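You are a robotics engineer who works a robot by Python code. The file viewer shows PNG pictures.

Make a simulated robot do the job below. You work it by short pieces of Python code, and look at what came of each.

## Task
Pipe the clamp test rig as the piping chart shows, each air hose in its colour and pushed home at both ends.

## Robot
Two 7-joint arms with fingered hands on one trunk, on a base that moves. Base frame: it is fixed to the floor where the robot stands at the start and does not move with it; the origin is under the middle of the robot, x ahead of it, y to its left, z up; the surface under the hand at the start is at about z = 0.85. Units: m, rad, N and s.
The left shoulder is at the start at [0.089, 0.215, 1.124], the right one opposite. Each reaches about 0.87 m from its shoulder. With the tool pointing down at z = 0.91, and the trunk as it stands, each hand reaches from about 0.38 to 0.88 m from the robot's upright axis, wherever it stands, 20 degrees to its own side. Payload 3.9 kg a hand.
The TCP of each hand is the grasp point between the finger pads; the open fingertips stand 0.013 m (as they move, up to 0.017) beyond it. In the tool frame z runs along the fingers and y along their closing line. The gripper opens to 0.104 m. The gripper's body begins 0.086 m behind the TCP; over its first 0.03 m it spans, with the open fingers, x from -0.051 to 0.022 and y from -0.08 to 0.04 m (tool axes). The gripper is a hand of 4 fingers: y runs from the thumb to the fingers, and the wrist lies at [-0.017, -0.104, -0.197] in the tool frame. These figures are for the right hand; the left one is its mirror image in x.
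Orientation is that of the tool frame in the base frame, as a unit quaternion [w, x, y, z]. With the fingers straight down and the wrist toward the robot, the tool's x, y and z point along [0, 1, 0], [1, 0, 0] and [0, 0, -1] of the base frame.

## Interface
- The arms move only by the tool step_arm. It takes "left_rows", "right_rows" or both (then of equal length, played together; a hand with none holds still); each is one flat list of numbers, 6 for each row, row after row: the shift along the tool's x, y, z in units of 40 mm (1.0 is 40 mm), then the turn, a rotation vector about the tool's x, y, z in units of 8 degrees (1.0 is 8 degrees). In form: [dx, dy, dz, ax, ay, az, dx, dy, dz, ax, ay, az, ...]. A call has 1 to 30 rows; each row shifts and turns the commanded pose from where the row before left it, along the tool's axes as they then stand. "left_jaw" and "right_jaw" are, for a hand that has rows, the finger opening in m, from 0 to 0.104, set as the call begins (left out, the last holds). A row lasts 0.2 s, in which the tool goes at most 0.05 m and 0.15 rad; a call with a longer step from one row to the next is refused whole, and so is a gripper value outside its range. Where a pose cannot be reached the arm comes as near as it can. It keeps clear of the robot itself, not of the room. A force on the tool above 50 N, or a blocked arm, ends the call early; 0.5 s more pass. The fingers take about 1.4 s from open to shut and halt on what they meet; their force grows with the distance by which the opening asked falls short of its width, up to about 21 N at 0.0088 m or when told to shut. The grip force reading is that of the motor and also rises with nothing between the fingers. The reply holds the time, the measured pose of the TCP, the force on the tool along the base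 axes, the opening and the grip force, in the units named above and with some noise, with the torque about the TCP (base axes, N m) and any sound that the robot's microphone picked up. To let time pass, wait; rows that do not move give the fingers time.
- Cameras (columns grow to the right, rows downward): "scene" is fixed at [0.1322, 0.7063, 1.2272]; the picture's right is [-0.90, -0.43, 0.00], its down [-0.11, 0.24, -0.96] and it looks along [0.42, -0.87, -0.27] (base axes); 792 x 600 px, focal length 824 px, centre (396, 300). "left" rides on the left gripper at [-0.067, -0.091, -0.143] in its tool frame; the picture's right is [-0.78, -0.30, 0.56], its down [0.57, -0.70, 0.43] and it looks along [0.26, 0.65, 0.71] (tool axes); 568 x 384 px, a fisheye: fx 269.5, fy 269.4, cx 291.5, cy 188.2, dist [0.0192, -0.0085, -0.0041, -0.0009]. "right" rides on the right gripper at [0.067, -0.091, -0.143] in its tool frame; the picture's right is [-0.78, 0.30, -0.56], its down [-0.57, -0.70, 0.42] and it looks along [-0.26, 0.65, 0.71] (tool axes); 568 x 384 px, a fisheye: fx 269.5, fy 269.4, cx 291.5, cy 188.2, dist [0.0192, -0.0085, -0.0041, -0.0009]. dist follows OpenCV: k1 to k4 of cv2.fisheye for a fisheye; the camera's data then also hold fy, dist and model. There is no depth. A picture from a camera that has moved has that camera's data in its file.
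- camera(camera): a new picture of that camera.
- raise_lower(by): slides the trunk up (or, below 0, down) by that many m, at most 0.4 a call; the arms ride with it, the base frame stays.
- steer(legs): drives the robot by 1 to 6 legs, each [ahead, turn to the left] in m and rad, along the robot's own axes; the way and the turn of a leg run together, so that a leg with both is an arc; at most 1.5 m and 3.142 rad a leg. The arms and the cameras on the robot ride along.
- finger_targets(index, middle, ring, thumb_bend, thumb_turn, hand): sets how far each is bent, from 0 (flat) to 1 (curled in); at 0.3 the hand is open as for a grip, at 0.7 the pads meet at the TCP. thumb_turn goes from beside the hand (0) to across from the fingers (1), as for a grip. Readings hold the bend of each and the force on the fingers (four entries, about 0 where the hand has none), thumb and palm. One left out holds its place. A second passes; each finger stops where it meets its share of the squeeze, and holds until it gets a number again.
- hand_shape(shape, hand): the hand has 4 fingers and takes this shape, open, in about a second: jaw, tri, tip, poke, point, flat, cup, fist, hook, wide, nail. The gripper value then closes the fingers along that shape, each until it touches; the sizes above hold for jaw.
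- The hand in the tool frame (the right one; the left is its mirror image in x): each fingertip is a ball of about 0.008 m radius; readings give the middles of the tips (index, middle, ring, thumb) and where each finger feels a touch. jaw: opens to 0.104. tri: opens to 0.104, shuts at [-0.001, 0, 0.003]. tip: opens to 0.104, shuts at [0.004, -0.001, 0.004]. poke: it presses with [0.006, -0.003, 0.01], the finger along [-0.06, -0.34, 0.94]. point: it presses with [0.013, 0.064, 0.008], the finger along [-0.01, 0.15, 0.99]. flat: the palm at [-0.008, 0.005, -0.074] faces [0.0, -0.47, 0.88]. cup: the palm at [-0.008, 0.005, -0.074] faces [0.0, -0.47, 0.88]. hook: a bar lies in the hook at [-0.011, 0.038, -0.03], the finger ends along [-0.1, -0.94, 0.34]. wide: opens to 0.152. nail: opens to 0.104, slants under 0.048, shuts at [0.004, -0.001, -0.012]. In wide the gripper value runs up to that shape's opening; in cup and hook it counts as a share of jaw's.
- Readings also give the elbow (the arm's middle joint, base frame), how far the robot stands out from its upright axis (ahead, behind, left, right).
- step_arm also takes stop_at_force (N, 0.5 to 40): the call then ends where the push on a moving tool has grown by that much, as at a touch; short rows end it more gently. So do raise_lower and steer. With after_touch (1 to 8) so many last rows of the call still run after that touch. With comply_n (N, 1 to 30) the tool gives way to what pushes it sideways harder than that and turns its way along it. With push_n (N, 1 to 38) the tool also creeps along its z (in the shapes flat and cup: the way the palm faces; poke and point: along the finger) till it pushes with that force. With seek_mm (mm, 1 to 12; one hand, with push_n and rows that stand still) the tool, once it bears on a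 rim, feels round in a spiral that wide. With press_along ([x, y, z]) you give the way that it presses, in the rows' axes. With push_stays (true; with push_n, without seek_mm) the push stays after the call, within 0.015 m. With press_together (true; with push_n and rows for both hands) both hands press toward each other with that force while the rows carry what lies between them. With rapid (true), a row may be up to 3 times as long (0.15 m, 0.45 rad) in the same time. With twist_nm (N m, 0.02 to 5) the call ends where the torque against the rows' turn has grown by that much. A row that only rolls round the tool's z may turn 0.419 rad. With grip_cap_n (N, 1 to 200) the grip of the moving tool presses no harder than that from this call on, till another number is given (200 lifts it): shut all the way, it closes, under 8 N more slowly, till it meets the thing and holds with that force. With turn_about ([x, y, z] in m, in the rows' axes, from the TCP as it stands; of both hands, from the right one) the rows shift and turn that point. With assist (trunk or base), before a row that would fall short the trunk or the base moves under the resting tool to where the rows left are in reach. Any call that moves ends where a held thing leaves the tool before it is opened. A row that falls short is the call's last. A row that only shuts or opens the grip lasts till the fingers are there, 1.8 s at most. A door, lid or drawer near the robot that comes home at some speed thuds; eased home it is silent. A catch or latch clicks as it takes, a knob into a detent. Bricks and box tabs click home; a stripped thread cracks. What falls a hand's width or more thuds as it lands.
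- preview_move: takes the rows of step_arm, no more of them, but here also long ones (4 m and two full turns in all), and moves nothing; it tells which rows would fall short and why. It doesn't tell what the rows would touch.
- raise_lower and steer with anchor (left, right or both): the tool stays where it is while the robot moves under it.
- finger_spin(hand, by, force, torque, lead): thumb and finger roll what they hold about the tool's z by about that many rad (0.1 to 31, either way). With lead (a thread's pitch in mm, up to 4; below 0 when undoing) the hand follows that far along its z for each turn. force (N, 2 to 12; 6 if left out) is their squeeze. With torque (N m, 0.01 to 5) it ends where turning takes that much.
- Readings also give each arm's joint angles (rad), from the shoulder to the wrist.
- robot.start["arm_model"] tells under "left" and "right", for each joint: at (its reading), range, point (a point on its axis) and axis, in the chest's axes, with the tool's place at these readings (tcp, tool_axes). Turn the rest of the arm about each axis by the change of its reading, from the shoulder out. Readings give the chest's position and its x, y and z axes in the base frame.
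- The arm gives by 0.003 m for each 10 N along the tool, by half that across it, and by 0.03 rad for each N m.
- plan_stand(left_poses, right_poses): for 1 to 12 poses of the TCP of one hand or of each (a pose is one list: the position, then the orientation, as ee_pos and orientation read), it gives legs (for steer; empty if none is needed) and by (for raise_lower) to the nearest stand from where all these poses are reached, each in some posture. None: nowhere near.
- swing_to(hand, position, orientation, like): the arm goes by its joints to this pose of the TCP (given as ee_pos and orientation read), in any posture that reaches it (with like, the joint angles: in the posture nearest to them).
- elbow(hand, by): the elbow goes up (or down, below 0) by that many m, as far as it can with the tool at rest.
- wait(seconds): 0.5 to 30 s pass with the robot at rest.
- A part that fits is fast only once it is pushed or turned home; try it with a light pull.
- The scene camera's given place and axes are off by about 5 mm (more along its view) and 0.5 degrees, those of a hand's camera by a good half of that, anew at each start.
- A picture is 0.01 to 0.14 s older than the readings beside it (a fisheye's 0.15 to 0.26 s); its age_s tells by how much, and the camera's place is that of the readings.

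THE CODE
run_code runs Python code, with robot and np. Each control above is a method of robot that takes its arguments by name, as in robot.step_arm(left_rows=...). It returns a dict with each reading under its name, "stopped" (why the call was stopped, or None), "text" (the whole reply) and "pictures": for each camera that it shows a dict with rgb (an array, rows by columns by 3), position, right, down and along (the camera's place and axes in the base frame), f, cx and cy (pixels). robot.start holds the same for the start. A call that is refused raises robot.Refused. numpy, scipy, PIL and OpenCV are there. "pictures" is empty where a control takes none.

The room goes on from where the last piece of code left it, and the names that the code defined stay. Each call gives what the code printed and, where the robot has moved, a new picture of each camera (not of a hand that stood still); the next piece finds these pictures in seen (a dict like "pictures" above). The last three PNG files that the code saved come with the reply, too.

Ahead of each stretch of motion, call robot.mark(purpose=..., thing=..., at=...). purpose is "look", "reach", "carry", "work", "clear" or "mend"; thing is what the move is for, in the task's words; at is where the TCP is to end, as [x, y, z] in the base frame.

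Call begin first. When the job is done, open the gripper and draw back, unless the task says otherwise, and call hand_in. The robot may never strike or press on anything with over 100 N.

Request:
begin()

```text
The code runs in /workdir/runs/start0.
t: 0.0
left_ee_pos: [0.6035, -0.0615, 1.1571]
left_orientation: [0.001, 0.707, 0.708, -0.001]
left_force: [0.4, 0.2, -0.9]
left_wrist_torque: [0.02, 0.0, 0.0]
left_opening: 0.1036
left_grasp_force: 0.0
left_shape: jaw
left_bend: [0.3, 0.3, 0.3, 0.3, 0.98]
left_finger forces: [0.0, 0.0, 0.0, 0.1, 0.1, 0.0]
left_fingertips: [[-0.0132, 0.0592, 0.0027], [0.0102, 0.0605, 0.004], [0.0348, 0.06, 0.0002], [0.0004, -0.0598, 0.0011]]
left_joint angles: [1.923, 0.623, -1.131, 1.14, -1.81, 1.578, -2.225]
left_elbow: [0.3506, 0.2478, 1.2474]
right_ee_pos: [0.3884, -0.4658, 1.1072]
right_orientation: [0.0, 0.707, 0.707, 0.0]
right_force: [0.6, 0.0, 0.0]
right_wrist_torque: [-0.02, 0.01, 0.01]
right_opening: 0.1034
right_grasp_force: 0.0
right_shape: jaw
right_bend: [0.3, 0.3, 0.3, 0.3, 0.98]
right_finger forces: [0.1, 0.0, 0.0, 0.1, 0.0, 0.0]
right_fingertips: [[0.0118, 0.0594, 0.0031], [-0.0117, 0.0595, 0.0047], [-0.0359, 0.059, 0.0005], [0.0007, -0.0595, 0.0015]]
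right_joint angles: [-0.009, 1.192, 0.913, 2.197, 1.452, -1.922, 0.333]
right_elbow: [0.0874, -0.5015, 1.0091]
trunk travel left (down, up): [-0.55, 0.39]
robot x, y, heading: [-0.003, -0.0004, 0.003]
stands out: [0.681, 0.235, 0.318, 0.569]
chest position: [-0.0005, 0.0008, 1.0967]
chest axes: [[1.0, 0.0, -0.0002], [0.0, 1.0, 0.0002], [0.0002, -0.0002, 1.0]]
at 0 s; pictures: scene, right, left
```

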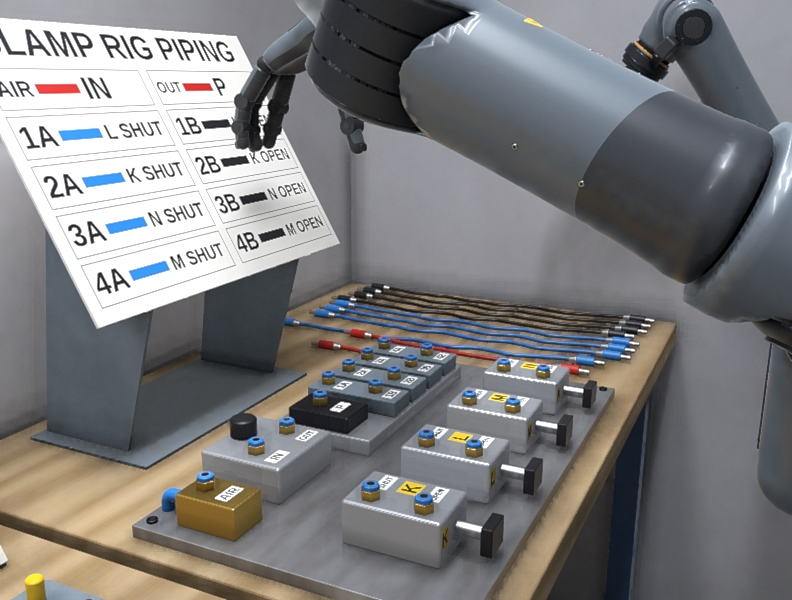

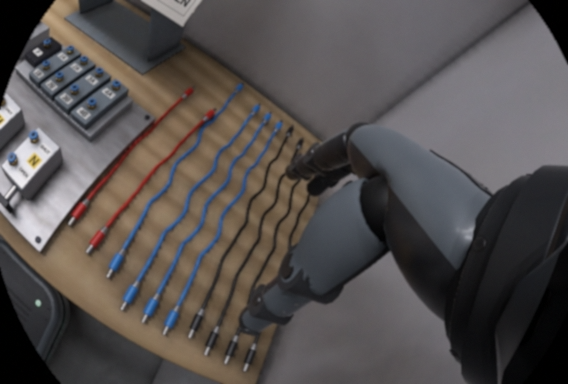

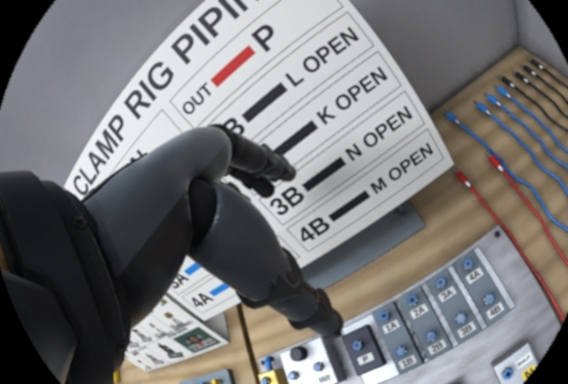

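```python
import numpy as np, cv2, pickle, os
from PIL import Image
S=robot.start
print(S.keys())
for k,v in S['pictures'].items():
    print(k,{a:(b if a!='rgb' else b.shape) for a,b in v.items()})
print(S['arm_model'])
def save(img,name,scale=1,box=None):
    im=Image.fromarray(img)
    if box: im=im.crop(box)
    if scale!=1: im=im.resize((int(im.width*scale),int(im.height*scale)),Image.LANCZOS)
    im.save(name)
P0=S['pictures']
save(P0['scene']['rgb'],'a.png',3,(130,270,690,600))
save(P0['right']['rgb'],'b.png',3.5,(0,0,350,384))
save(P0['left']['rgb'],'c.png',2.5)
print(os.getcwd())
```

```text
dict_keys(['stopped', 'text', 't', 'left_ee_pos', 'left_orientation', 'left_force', 'left_wrist_torque', 'left_opening', 'left_grasp_force', 'left_shape', 'left_bend', 'left_finger forces', 'left_fingertips', 'left_joint angles', 'left_elbow', 'right_ee_pos', 'right_orientation', 'right_force', 'right_wrist_torque', 'right_opening', 'right_grasp_force', 'right_shape', 'right_bend', 'right_finger forces', 'right_fingertips', 'right_joint angles', 'right_elbow', 'trunk travel left (down, up)', 'robot x, y, heading', 'stands out', 'chest position', 'chest axes', 'pictures', 'arm_model'])
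scene {'position': array([0.1322, 0.7063, 1.2272]), 'right': array([-0.9024, -0.431 ,  0.    ]), 'down': array([-0.1144,  0.2396, -0.9641]), 'along': array([ 0.4155, -0.87  , -0.2655]), 'f': 824.2, 'cx': 396.0, 'cy': 300.0, 'age_s': 0.04, 'rgb': (600, 792, 3)}
right {'position': array([ 0.2978, -0.398 ,  1.2496]), 'right': array([ 0.2962, -0.7758,  0.5572]), 'down': array([-0.702 , -0.5724, -0.4239]), 'along': array([ 0.6477, -0.2656, -0.7141]), 'f': 269.5, 'cx': 291.5, 'cy': 188.2, 'fy': 269.4, 'dist': array([ 0.0192, -0.0085, -0.0041, -0.0009]), 'model': 'fisheye', 'age_s': 0.169, 'rgb': (384, 568, 3)}
left {'position': array([ 0.5129, -0.1279,  1.3011]), 'right': array([-0.2963, -0.776 , -0.5568]), 'down': array([-0.7013,  0.5726, -0.4247]), 'along': array([ 0.6484,  0.2647, -0.7138]), 'f': 269.5, 'cx': 291.5, 'cy': 188.2, 'fy': 269.4, 'dist': array([ 0.0192, -0.0085, -0.0041, -0.0009]), 'model': 'fisheye', 'age_s': 0.202, 'rgb': (384, 568, 3)}
{'left': {'at': [1.923, 0.62291, -1.1301, 1.14005, -1.80921, 1.57725, -2.22599], 'range': [[-1.15192, 2.96706], [-0.40143, 2.56563], [-2.56563, 2.56563], [0.03491, 2.51327], [-2.86234, 2.86234], [-2.00713, 2.00713], [-3.00197, 3.00197]], 'point': [[0.0698, 0.1537, 0.0001], [0.0891, 0.2151, 0.0264], [0.1663, 0.233, 0.0617], [0.3501, 0.246, 0.1506], [0.4253, 0.1772, 0.1995], [0.4983, -0.044, 0.2566], [0.5314, -0.044, 0.2127]], 'axis': [[0.0, -0.9554, -0.2954], [-0.3451, -0.2772, 0.8967], [-0.89, -0.2065, -0.4064], [0.4392, -0.1495, -0.8859], [-0.4827, 0.7924, -0.373], [0.6326, 0.61, 0.4772], [-0.6025, 0.0005, 0.7981]], 'slides': [False, False, False, False, False, False, False], 'tcp': [0.6029, -0.0609, 0.0602], 'tool_axes': [[-0.0004, 1.0, -0.0009], [1.0, 0.0004, 0.0009], [0.0009, -0.0009, -1.0]]}, 'right': {'at': [-0.0082, 1.19258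, 0.91333, 2.19702, 1.45159, -1.92161, 0.33249], 'range': [[-1.15192, 2.96706], [-0.40143, 2.56563], [-2.56563, 2.56563], [0.03491, 2.51327], [-2.86234, 2.86234], [-2.00713, 2.00713], [-3.00197, 3.00197]], 'point': [[0.0698, -0.1534, 0.0001], [0.0697, -0.2229, 0.0001], [0.0692, -0.3035, -0.0319], [0.0865, -0.5004, -0.0848], [0.1519, -0.4945, 0.0072], [0.2843, -0.4816, 0.2067], [0.3174, -0.4816, 0.1628]], 'axis': [[0.0, -0.9553, 0.2957], [-1.0, 0.0024, 0.0076], [-0.0051, -0.9294, -0.3691], [-0.7878, -0.2236, 0.574], [0.5021, 0.3067, 0.8086], [0.2607, -0.9452, 0.1967], [0.6019, -0.0002, -0.7986]], 'slides': [False, False, False, False, False, False, False], 'tcp': [0.3888, -0.4648, 0.0102], 'tool_axes': [[0.0, 1.0, -0.0002], [1.0, 0.0, 0.0001], [0.0001, -0.0002, -1.0]]}}
/workdir/runs/start0
at 0 s; pictures: a.png, b.png, c.png
```

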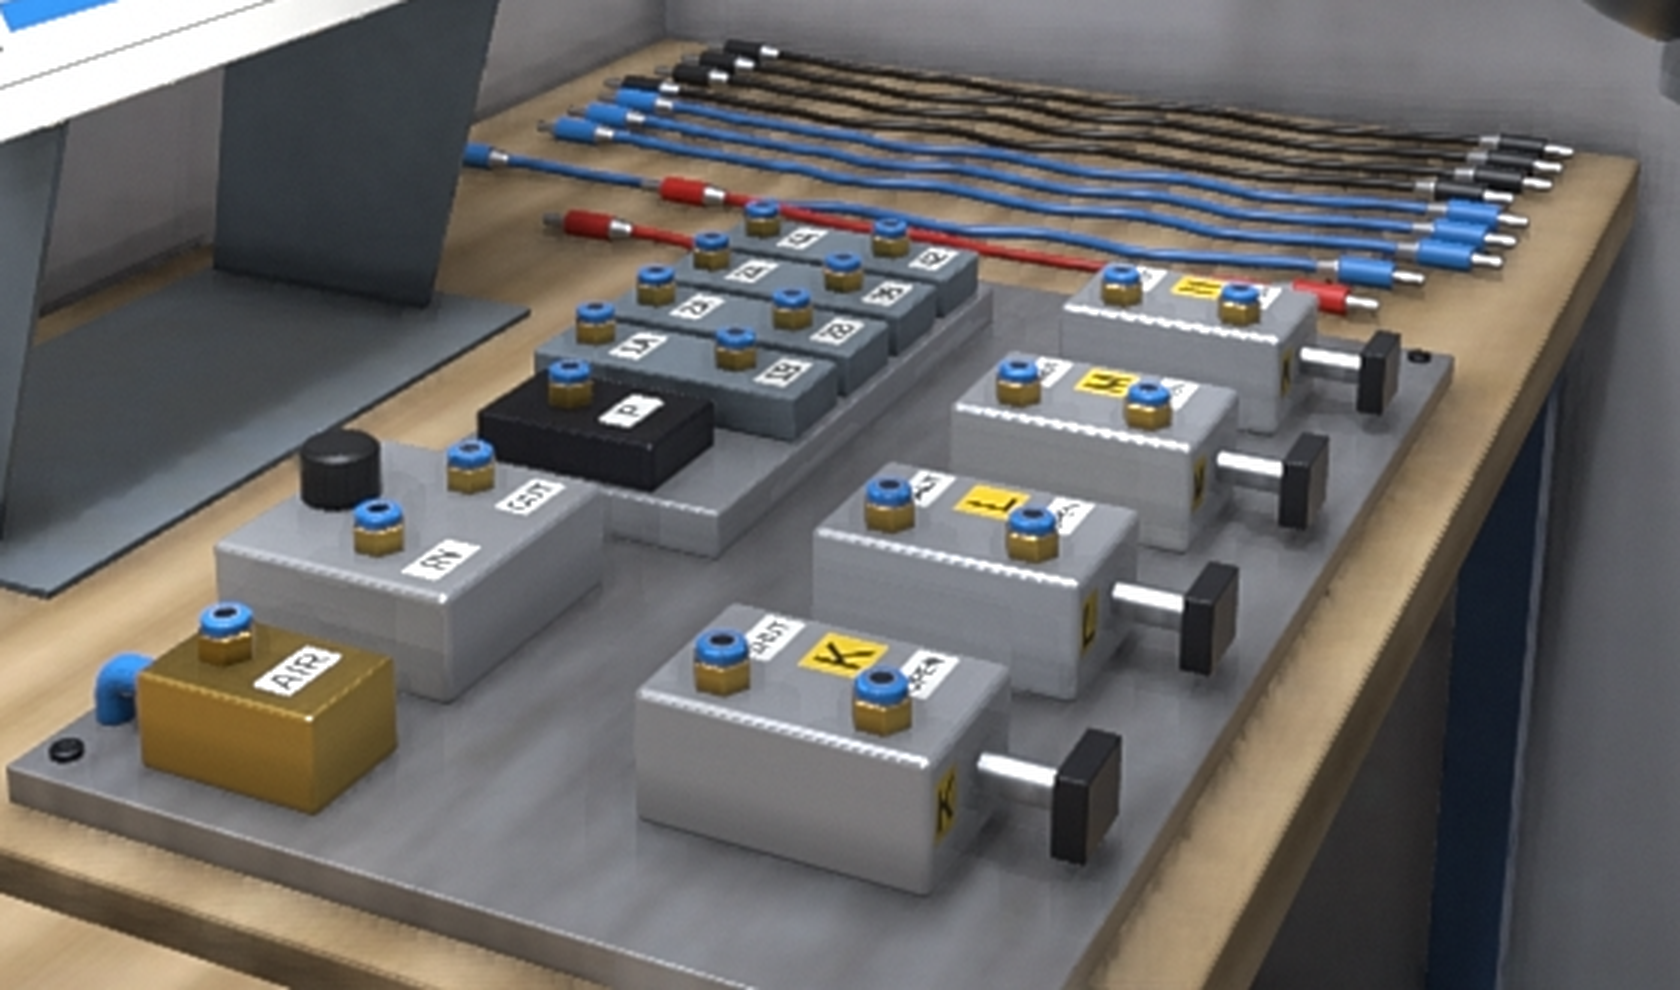

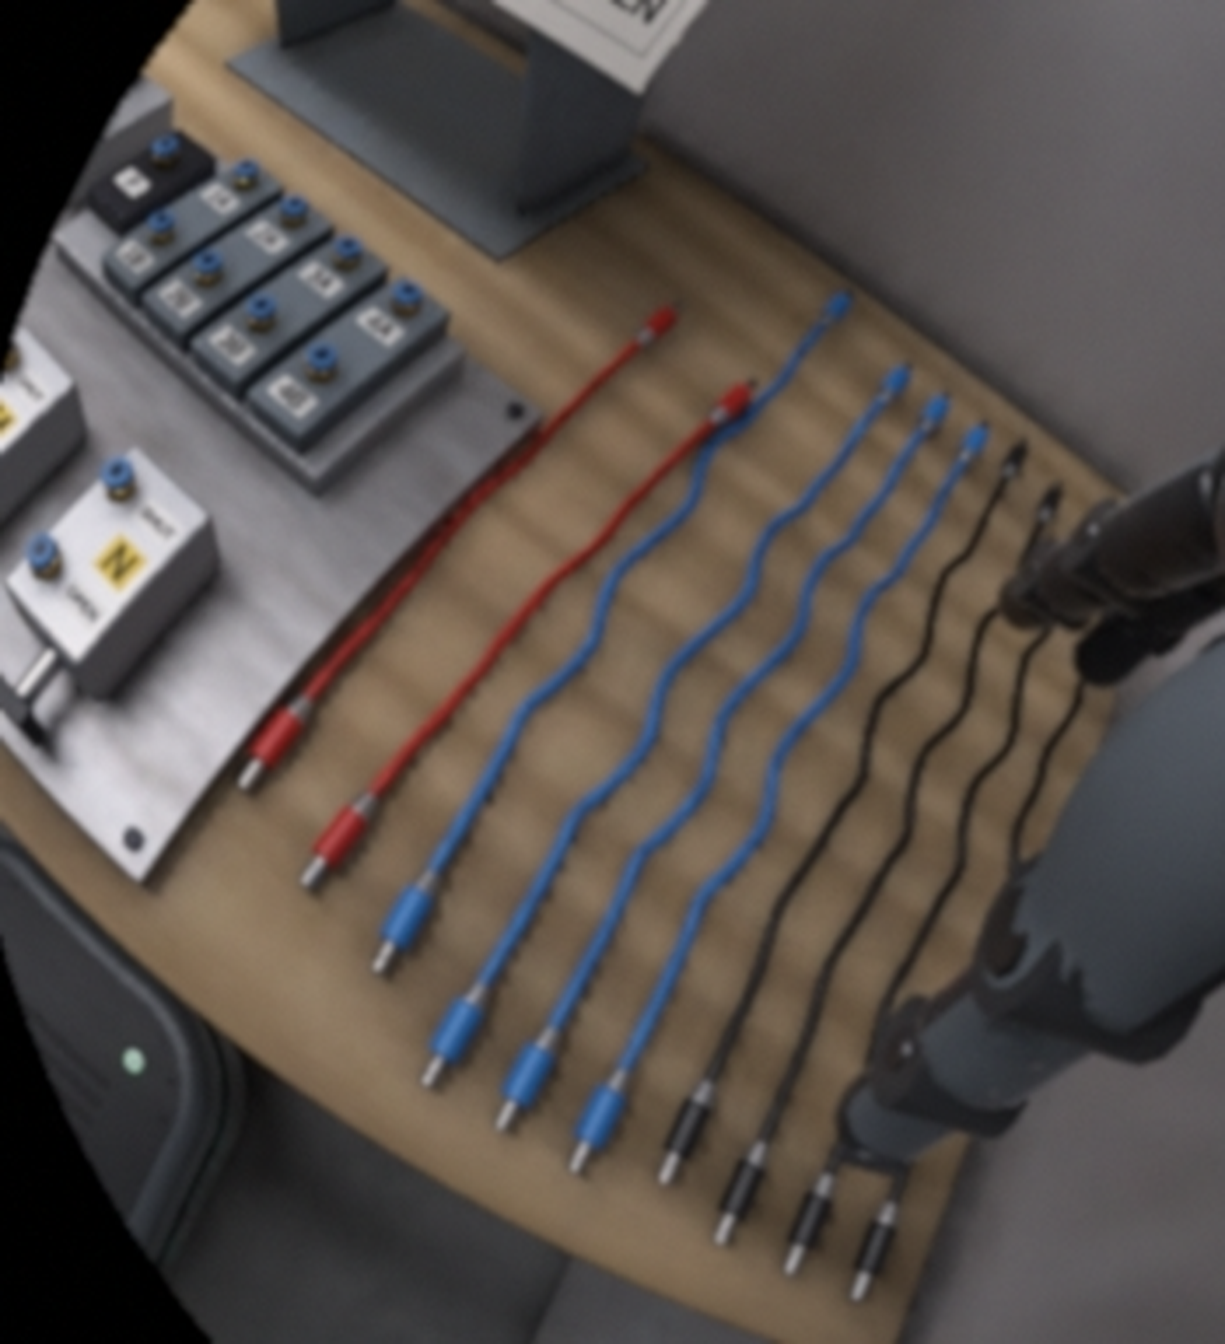

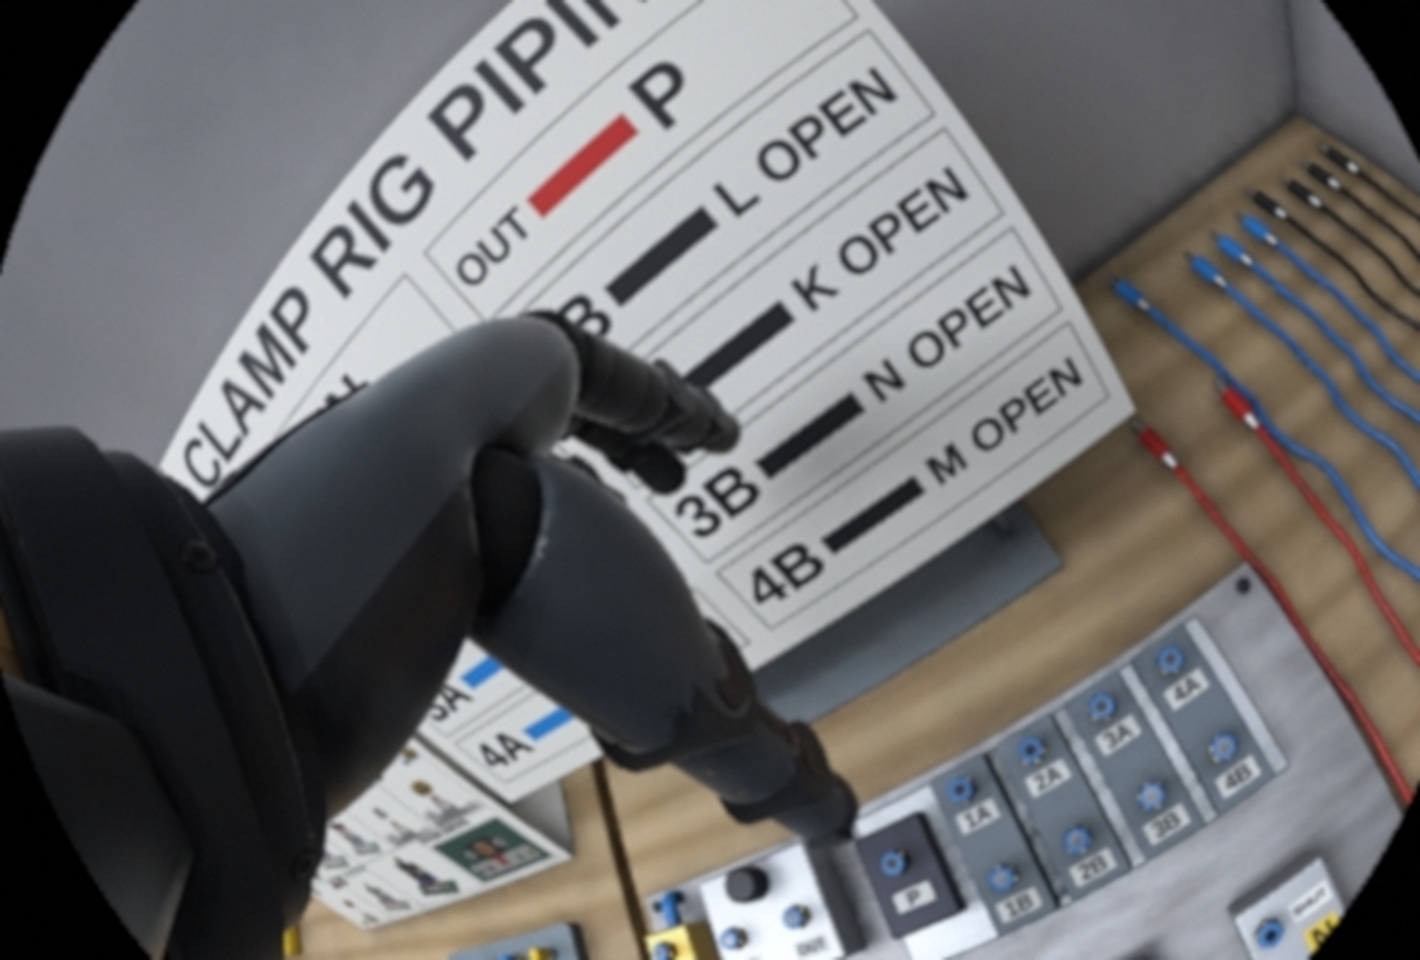

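```python
from scipy.spatial.transform import Rotation as Rot
from scipy.optimize import least_squares
from PIL import ImageDraw
def camR(c):
    R=np.array([c['right'],c['down'],c['along']],float)
    u,s,vt=np.linalg.svd(R); return u@vt
def proj(c,X):
    X=np.atleast_2d(X).astype(float); p=(X-c['position'])@camR(c).T
    if c.get('model')=='fisheye':
        r=np.hypot(p[:,0],p[:,1]); th=np.arctan2(r,p[:,2]); k=c['dist']
        td=th*(1+k[0]*th**2+k[1]*th**4+k[2]*th**6+k[3]*th**8)
        s=td/np.maximum(r,1e-12)
        return np.c_[c['cx']+c['f']*s*p[:,0],c['cy']+c['fy']*s*p[:,1]]
    return np.c_[c['cx']+c['f']*p[:,0]/p[:,2],c['cy']+c['f']*p[:,1]/p[:,2]]
def ray(c,uv):
    u,v=uv
    if c.get('model')=='fisheye':
        x=(u-c['cx'])/c['f'];y=(v-c['cy'])/c['fy'];td=np.hypot(x,y);k=c['dist'];th=td
        for _ in range(20):
            f=th*(1+k[0]*th**2+k[1]*th**4+k[2]*th**6+k[3]*th**8)-td
            df=1+3*k[0]*th**2+5*k[1]*th**4+7*k[2]*th**6+9*k[3]*th**8
            th-=f/df
        d=np.array([np.sin(th)*x/max(td,1e-12),np.sin(th)*y/max(td,1e-12),np.cos(th)])
    else:
        d=np.array([(u-c['cx'])/c['f'],(v-c['cy'])/c['f'],1]);d/=np.linalg.norm(d)
    return camR(c).T@d
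def onz(c,uv,z):
    d=ray(c,uv);return c['position']+d*(z-c['position'][2])/d[2]
def tri(obs):
    A=np.zeros((3,3));b=np.zeros(3)
    for c,uv in obs:
        d=ray(c,uv);M=np.eye(3)-np.outer(d,d);A+=M;b+=M@c['position']
    X=np.linalg.solve(A,b)
    return X,[np.round(proj(c,X)[0]-uv,1) for c,uv in obs]
def zoom(c,box,scale,name,pts=None,grid=10,gamma=1.0):
    x0,y0,x1,y1=[int(v) for v in box]
    img=c['rgb']
    if gamma!=1: img=(255*(img/255.)**gamma).astype(np.uint8)
    im=Image.fromarray(img).crop((x0,y0,x1,y1)).resize((int((x1-x0)*scale),int((y1-y0)*scale)),Image.BICUBIC)
    d=ImageDraw.Draw(im)
    if grid:
        for x in range((x0//grid+1)*grid,x1,grid):
            X=(x-x0+.5)*scale; d.line([X,0,X,6],fill=(255,255,0)); 
            if x%(2*grid)==0: d.text((X-8,8),str(x),fill=(255,255,0))
        for y in range((y0//grid+1)*grid,y1,grid):
            Y=(y-y0+.5)*scale; d.line([0,Y,6,Y],fill=(255,255,0))
            if y%(2*grid)==0: d.text((8,Y-5),str(y),fill=(255,255,0))
    if pts is not None:
        for p in pts:
            X=(p[0]-x0+.5)*scale;Y=(p[1]-y0+.5)*scale
            d.line([X-4,Y,X+4,Y],fill=(0,255,0));d.line([X,Y-4,X,Y+4],fill=(0,255,0))
    if name: im.save(name)
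    return im
# average several stills of the scene cam
def still(cam,n=6):
    rs=[robot.camera(camera=cam)['pictures'][cam] for _ in range(n)]
    c=dict(rs[-1]);c['rgb']=np.mean([r['rgb'].astype(float) for r in rs],0).round().astype(np.uint8)
    for k in ['position','right','down','along']: c[k]=np.mean([r[k] for r in rs],0)
    return c
C0={k:still(k) for k in ['scene','left','right']}
zoom(C0['scene'],(160,330,400,530),6,'a.png')
zoom(C0['scene'],(350,340,600,540),6,'b.png')
zoom(C0['scene'],(270,270,670,390),4,'c.png')
```

```text
at 0 s; pictures: a.png, b.png, c.png
```

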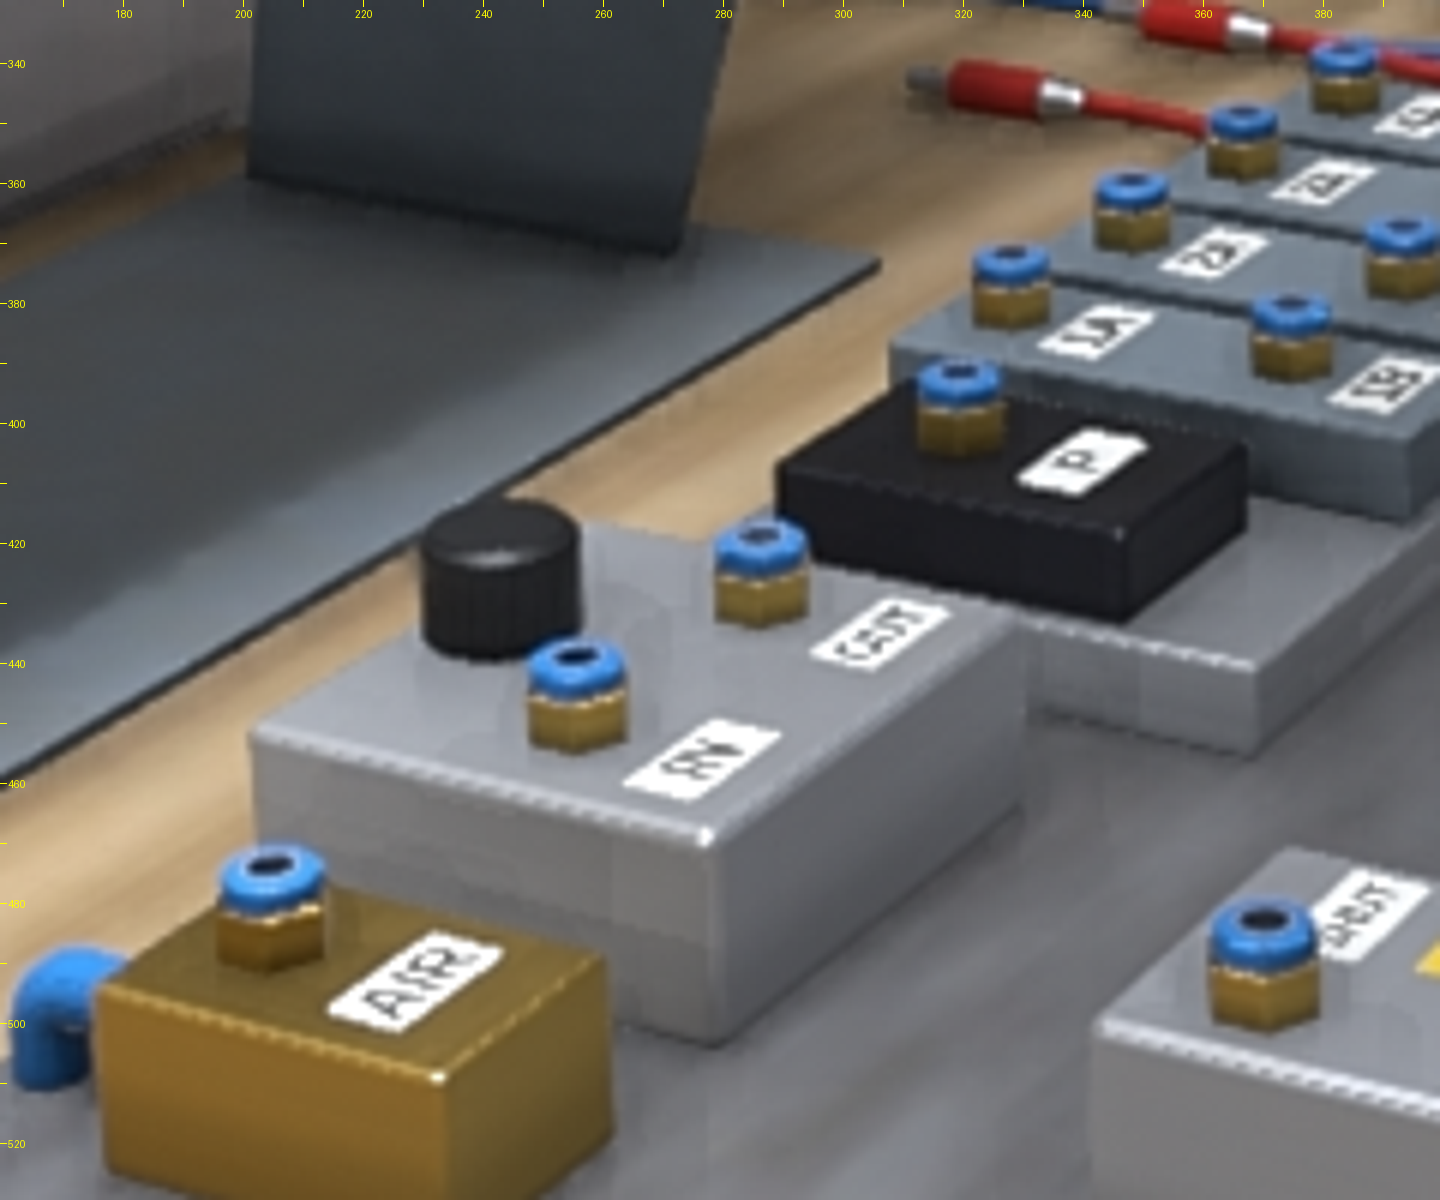

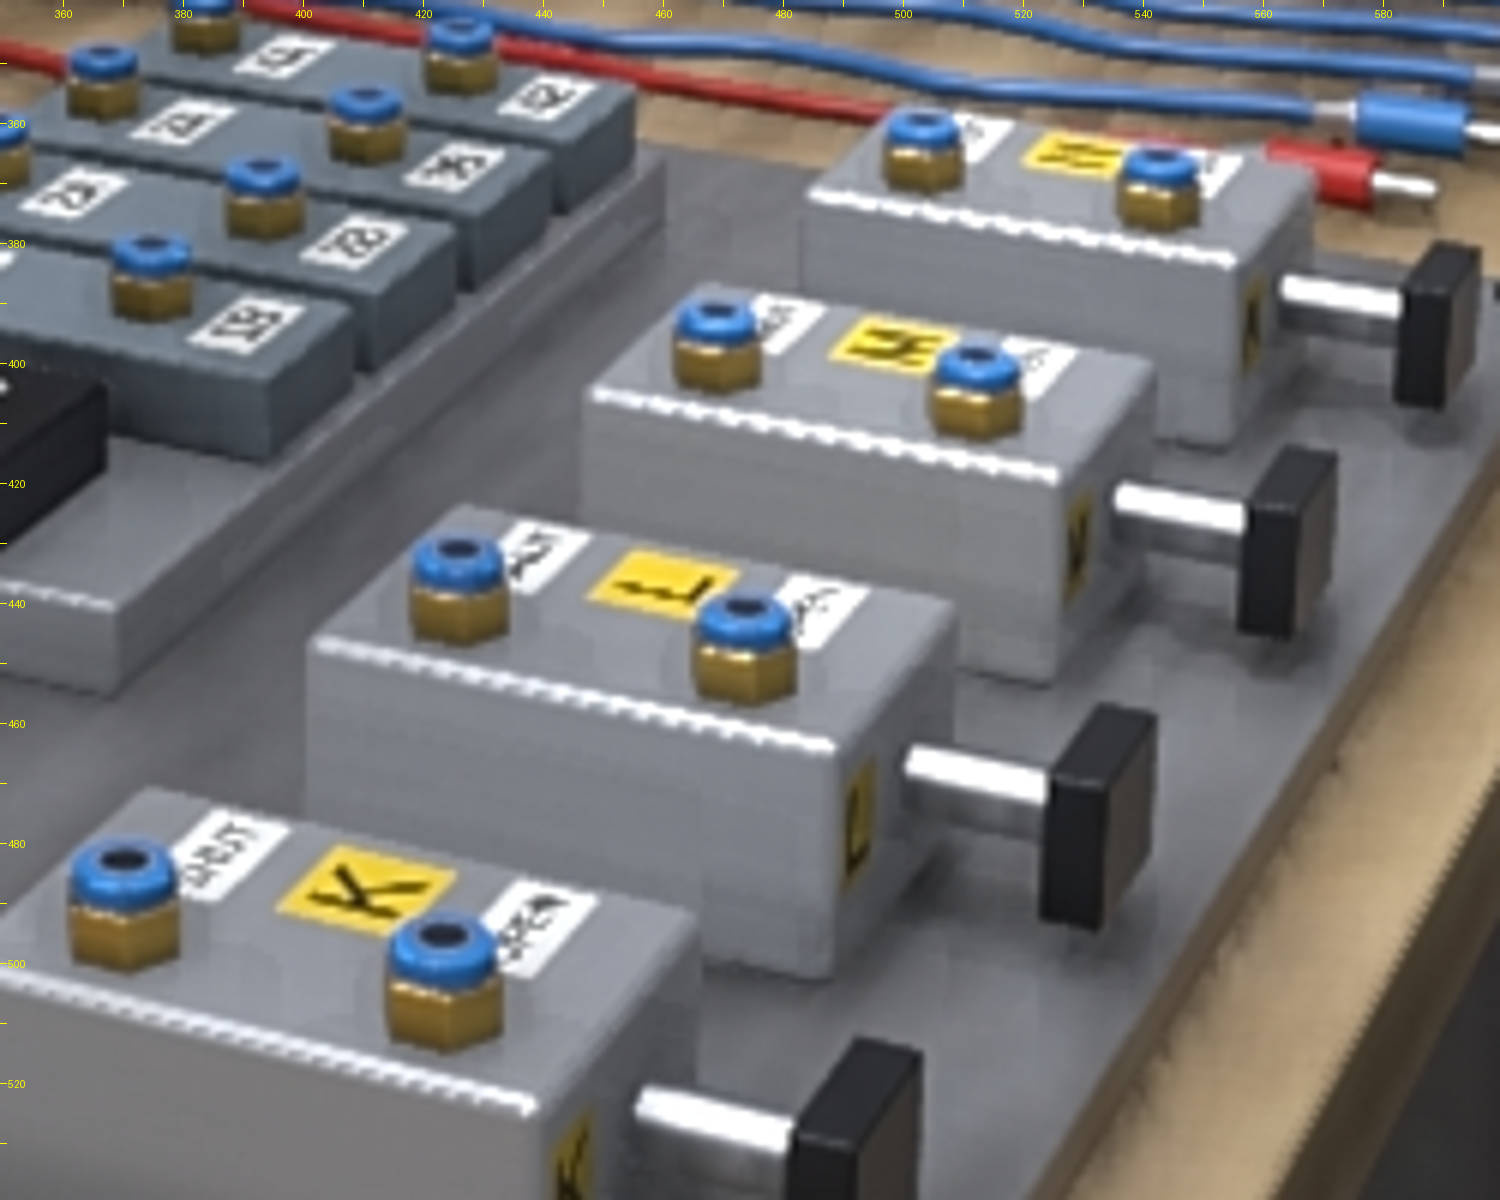

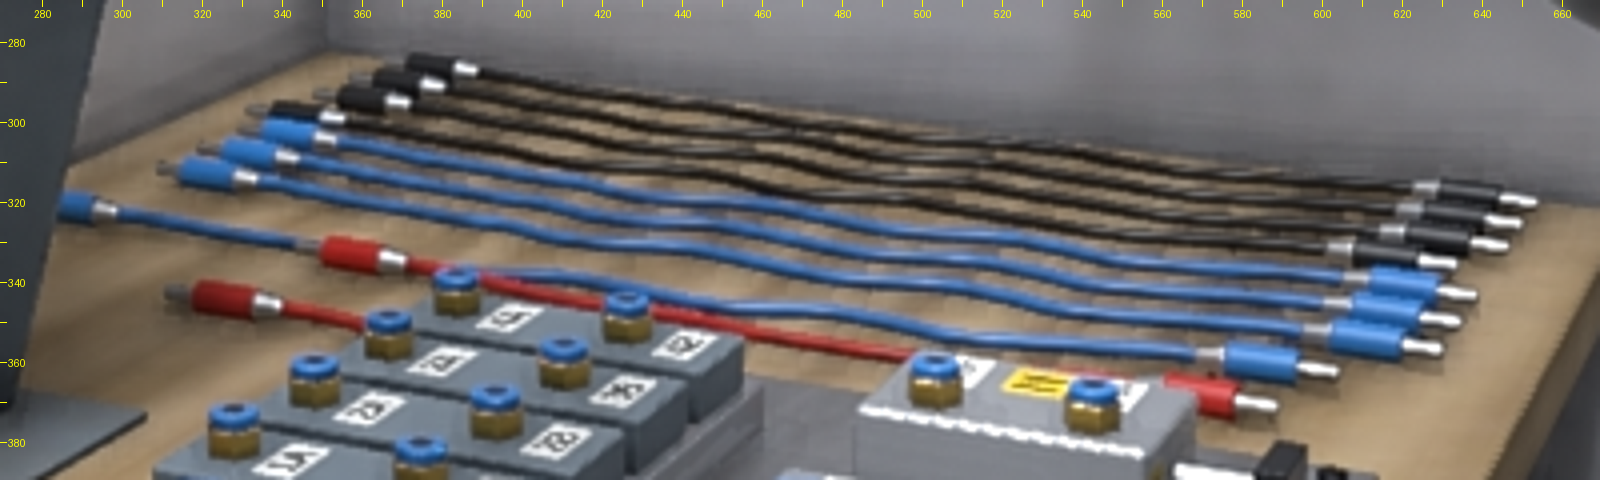

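```python
zoom(C0['right'],(0,20,160,200),8,'a.png',gamma=0.8)
zoom(C0['left'],(240,230,568,384),5,'b.png')
zoom(C0['right'],(50,180,280,384),6,'c.png',gamma=0.8)
```

```text
at 0 s; pictures: a.png, b.png, c.png
```

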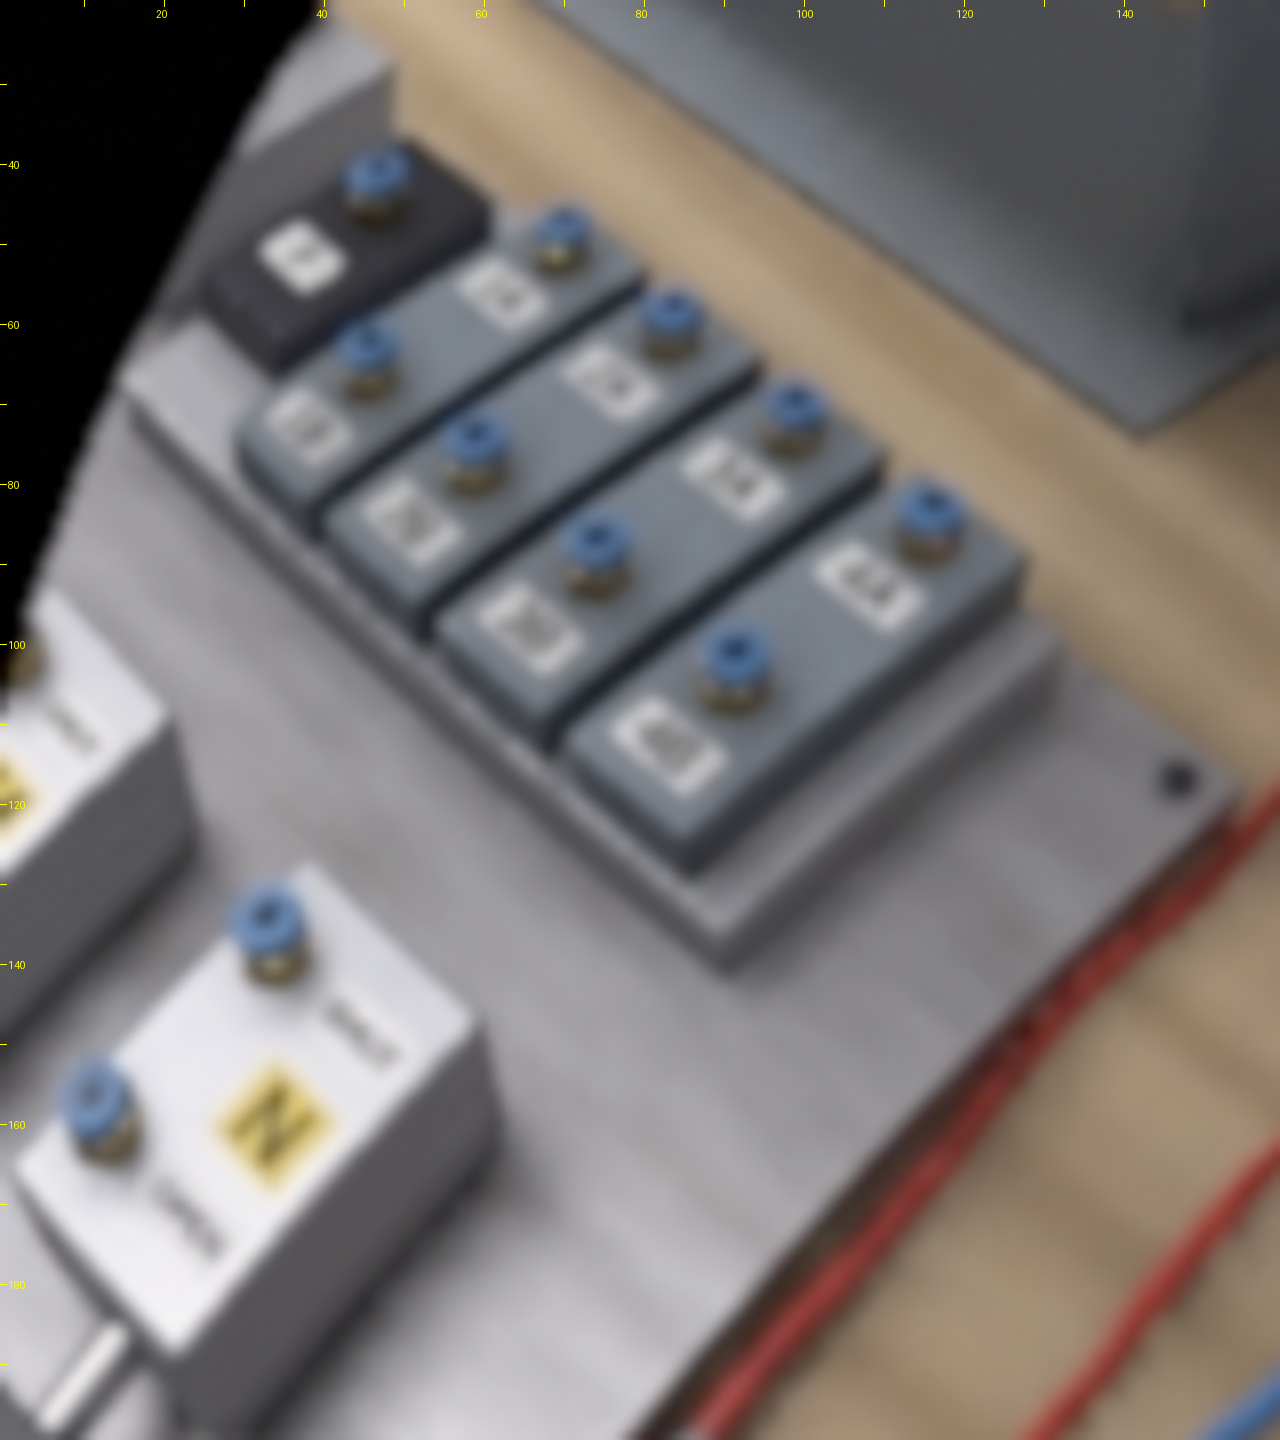

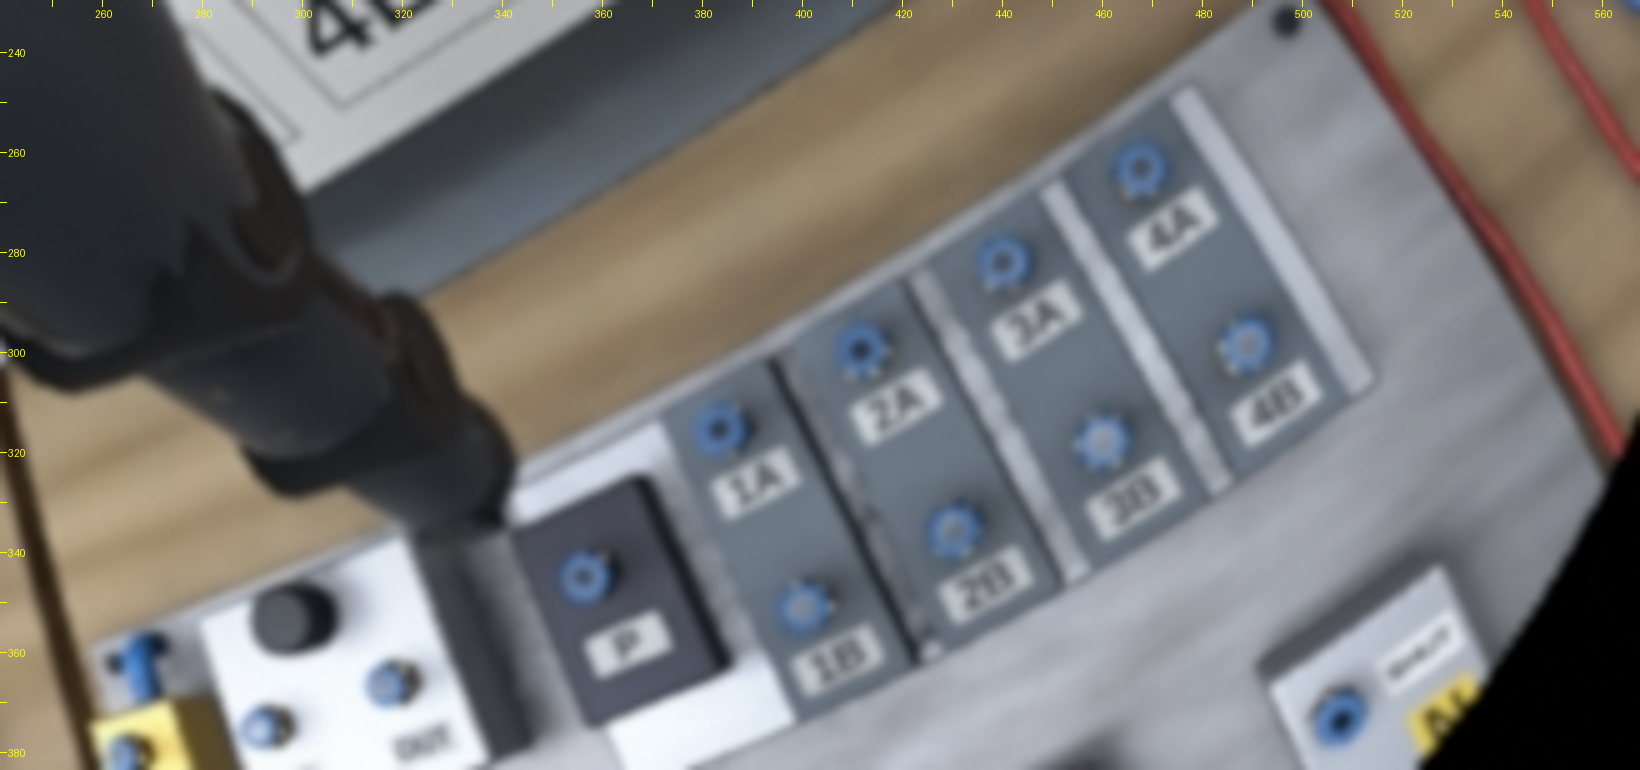

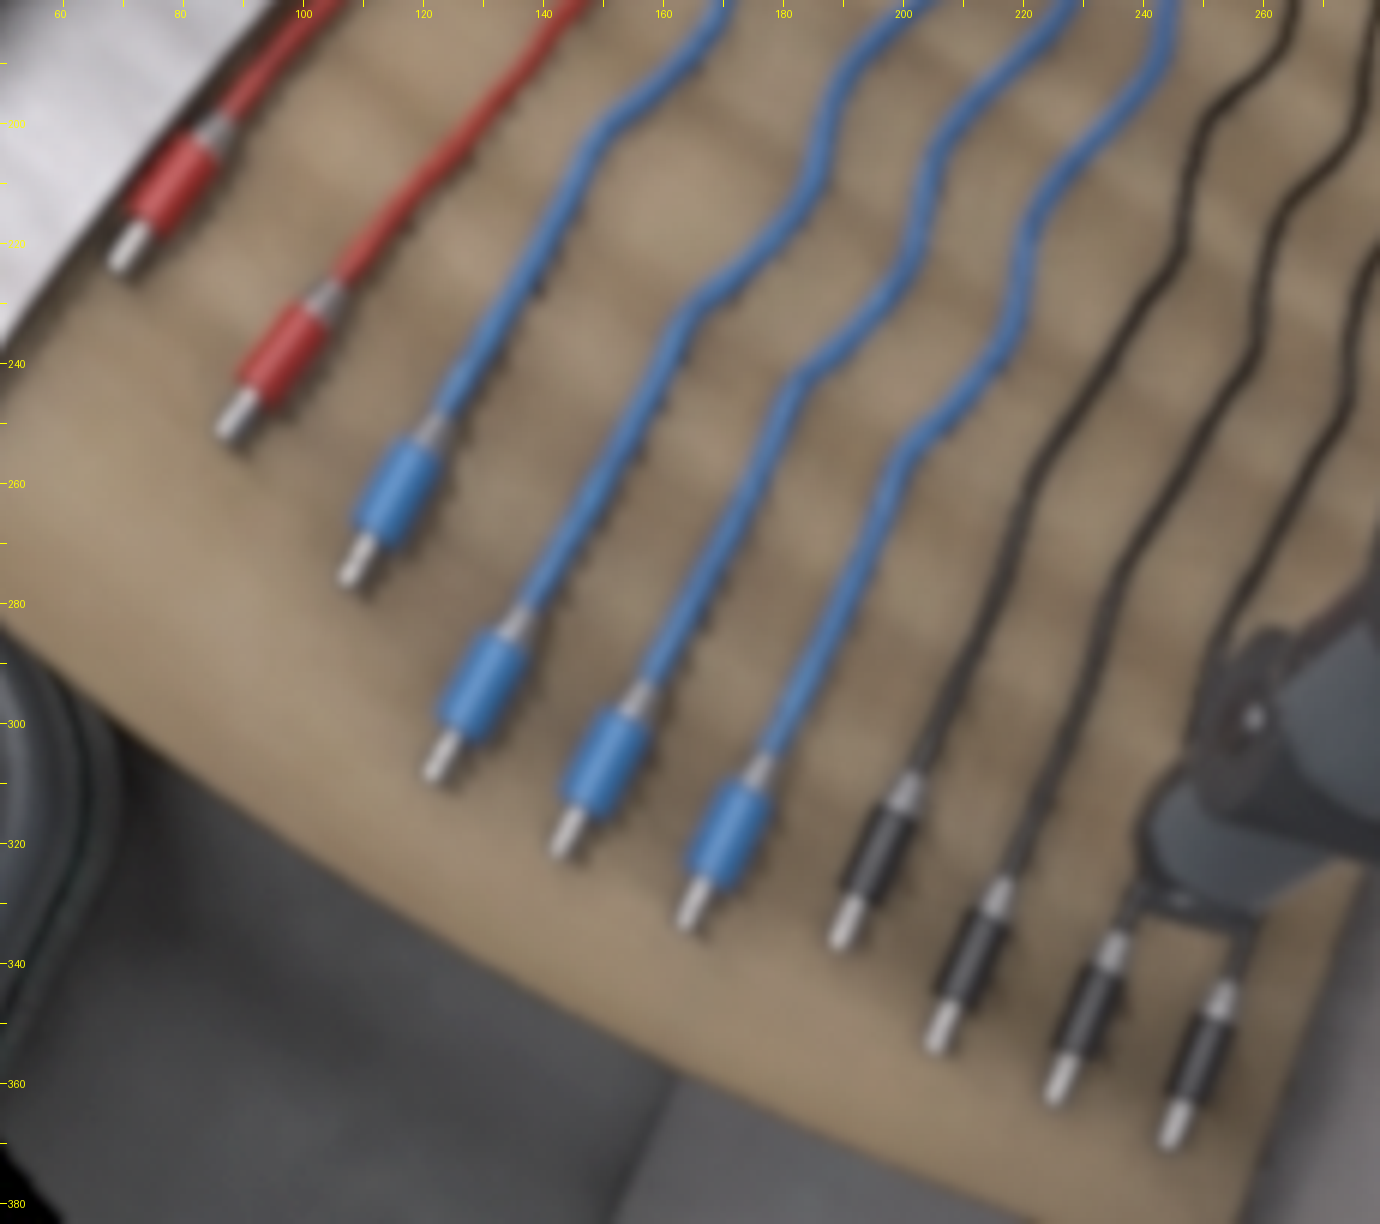

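```python
px_s=dict(AIR=(204.7,473.7),IN=(255.7,438.8),OUT=(286.5,419.0),P=(319.3,391.5),A1=(328.0,371.7),A2=(348.0,359.7),A3=(366.7,348.2),A4=(383.7,337.5),B1=(374.7,380.0),B2=(393.5,367.0),B3=(410.5,355.5),B4=(426.3,343.8),NS=(503.3,359.3),NO=(542.8,365.7),MS=(469.0,391.0),MO=(512.3,398.8),LS=(426.0,431.0),LO=(473.7,440.8),KS=(370.2,482.8),KO=(423.5,495.3))
px_r=dict(P=(46.8,40.4),A1=(70,47.8),A2=(83.6,58.3),A3=(99,69.6),A4=(116,82.5),B1=(45.5,62.4),B2=(59,73.9),B3=(74.1,86.6),B4=(91.5,100.8),NS=(32.8,133.8),NO=(11.1,156.3))
px_l=dict(A4=(467.7,263.1),A3=(440.1,281.9),A2=(411.5,299.3),A1=(383.3,315.1),B4=(489.1,298.1),B3=(460.1,317.7),B2=(430.1,335.5),B1=(399.9,350.9),P=(356.1,345.1),OUT=(316.7,366.7),IN=(291.7,375.3),AIR=(264.1,380.7),NS=(507.9,373.5))
np.set_printoptions(precision=4,suppress=True,linewidth=160)
for k in px_s:
    obs=[(C0['scene'],np.array(px_s[k]))]
    if k in px_r: obs.append((C0['right'],np.array(px_r[k])))
    if k in px_l: obs.append((C0['left'],np.array(px_l[k])))
    if len(obs)>1: print(k,*tri(obs))
    else: print(k,'z=.915',onz(*obs[0],0.915))
# near plug tips
nr=[(119,267),(226,435),(348,582),(434,777),(561,853),(686,924),(839,944),(936,1047),(1056,1099),(1169,1143)]
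nr=[(50+x/6-.5,180+y/6-.5) for x,y in nr]
ns={1:(1278,406),2:(1337,371),3:(1442,348),4:(1460,321),5:(1477,294),6:(1456,263),7:(1508,245),8:(1522,222),9:(1537,202)}
for i,p in ns.items():
    print(i,*tri([(C0['right'],np.array(nr[i])),(C0['scene'],np.array((270+p[0]/4-.5,270+p[1]/4-.5)))]))
zoom(C0['right'],(150,70,340,200),8,'a.png',gamma=0.8)
zoom(C0['left'],(430,40,568,210),8,'b.png',gamma=0.8)
```

```text
AIR [0.5456 0.2091 0.9031] [array([1.7, 0.7]), array([-0.7, -0.5])]
IN [0.5395 0.1441 0.909 ] [array([1.3, 0.4]), array([-0.6, -0.5])]
OUT [0.5392 0.0943 0.9088] [array([1. , 0.3]), array([-0.5, -0.4])]
P [0.5458 0.021  0.9084] [array([1.4, 1.2]), array([ 0.9, -0.8]), array([-0.4,  0.5])]
A1 [ 0.5679 -0.0348  0.9074] [array([1.3, 1.5]), array([ 1.2, -1.2]), array([0. , 0.9])]
A2 [ 0.5678 -0.0805  0.9074] [array([1.2, 1. ]), array([ 1.3, -0.9]), array([-0.3,  1.1])]
A3 [ 0.5675 -0.1264  0.9081] [array([1. , 0.4]), array([ 1.4, -0.4]), array([-0.7,  1.2])]
A4 [ 0.5674 -0.1722  0.9085] [array([1. , 0.1]), array([ 1.5, -0.3]), array([-0.9,  1.4])]
B1 [ 0.5096 -0.0344  0.908 ] [array([1.4, 1.1]), array([ 1.1, -0.9]), array([-0.3,  0.7])]
B2 [ 0.5095 -0.0806  0.9081] [array([1.3, 0.6]), array([ 1. , -0.6]), array([-0.6,  0.6])]
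B3 [ 0.5095 -0.1263  0.908 ] [array([1.2, 0.1]), array([ 1.1, -0.2]), array([-1. ,  0.9])]
B4 [ 0.5095 -0.1725  0.9087] [array([ 1. , -0.1]), array([ 1.2, -0.2]), array([-1. ,  1.1])]
NS [ 0.4037 -0.1498  0.9125] [array([ 1.2, -0.4]), array([0.7, 0. ]), array([-1. ,  0.3])]
NO [ 0.358  -0.1484  0.9116] [array([0.4, 0.2]), array([ 0.2, -0.3])]
MS z=.915 [ 0.4033 -0.0338  0.915 ]
MO z=.915 [ 0.3571 -0.0327  0.915 ]
LS z=.915 [0.4039 0.0744 0.915 ]
LO z=.915 [0.3578 0.0752 0.915 ]
KS z=.915 [0.4047 0.1831 0.915 ]
KO z=.915 [0.3586 0.1832 0.915 ]
1 [ 0.3408 -0.3098  0.8546] [array([-0.2,  0.5]), array([-0.6, -0.1])]
2 [ 0.3305 -0.3524  0.8543] [array([-0.1,  0.4]), array([-0.4, -0.1])]
3 [ 0.3034 -0.3914  0.8542] [array([-0.2,  0.5]), array([-0.6, -0.1])]
4 [ 0.3035 -0.4246  0.8537] [array([-0.3,  0.8]), array([-0.9, -0.1])]
5 [ 0.3034 -0.4571  0.8539] [array([-0.3,  0.9]), array([-0.9, -0.1])]
6 [ 0.3167 -0.4914  0.8538] [array([-0.2,  0.7]), array([-0.8, -0.1])]
7 [ 0.3035 -0.5233  0.8534] [array([-0.3,  1. ]), array([-1.1, -0.1])]
8 [ 0.3036 -0.5566  0.8532] [array([-0.2,  0.9]), array([-1., -0.])]
9 [ 0.3035 -0.5897  0.8522] [array([-0.2,  1.2]), array([-1.3, -0. ])]
at 0 s; pictures: a.png, b.png
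```

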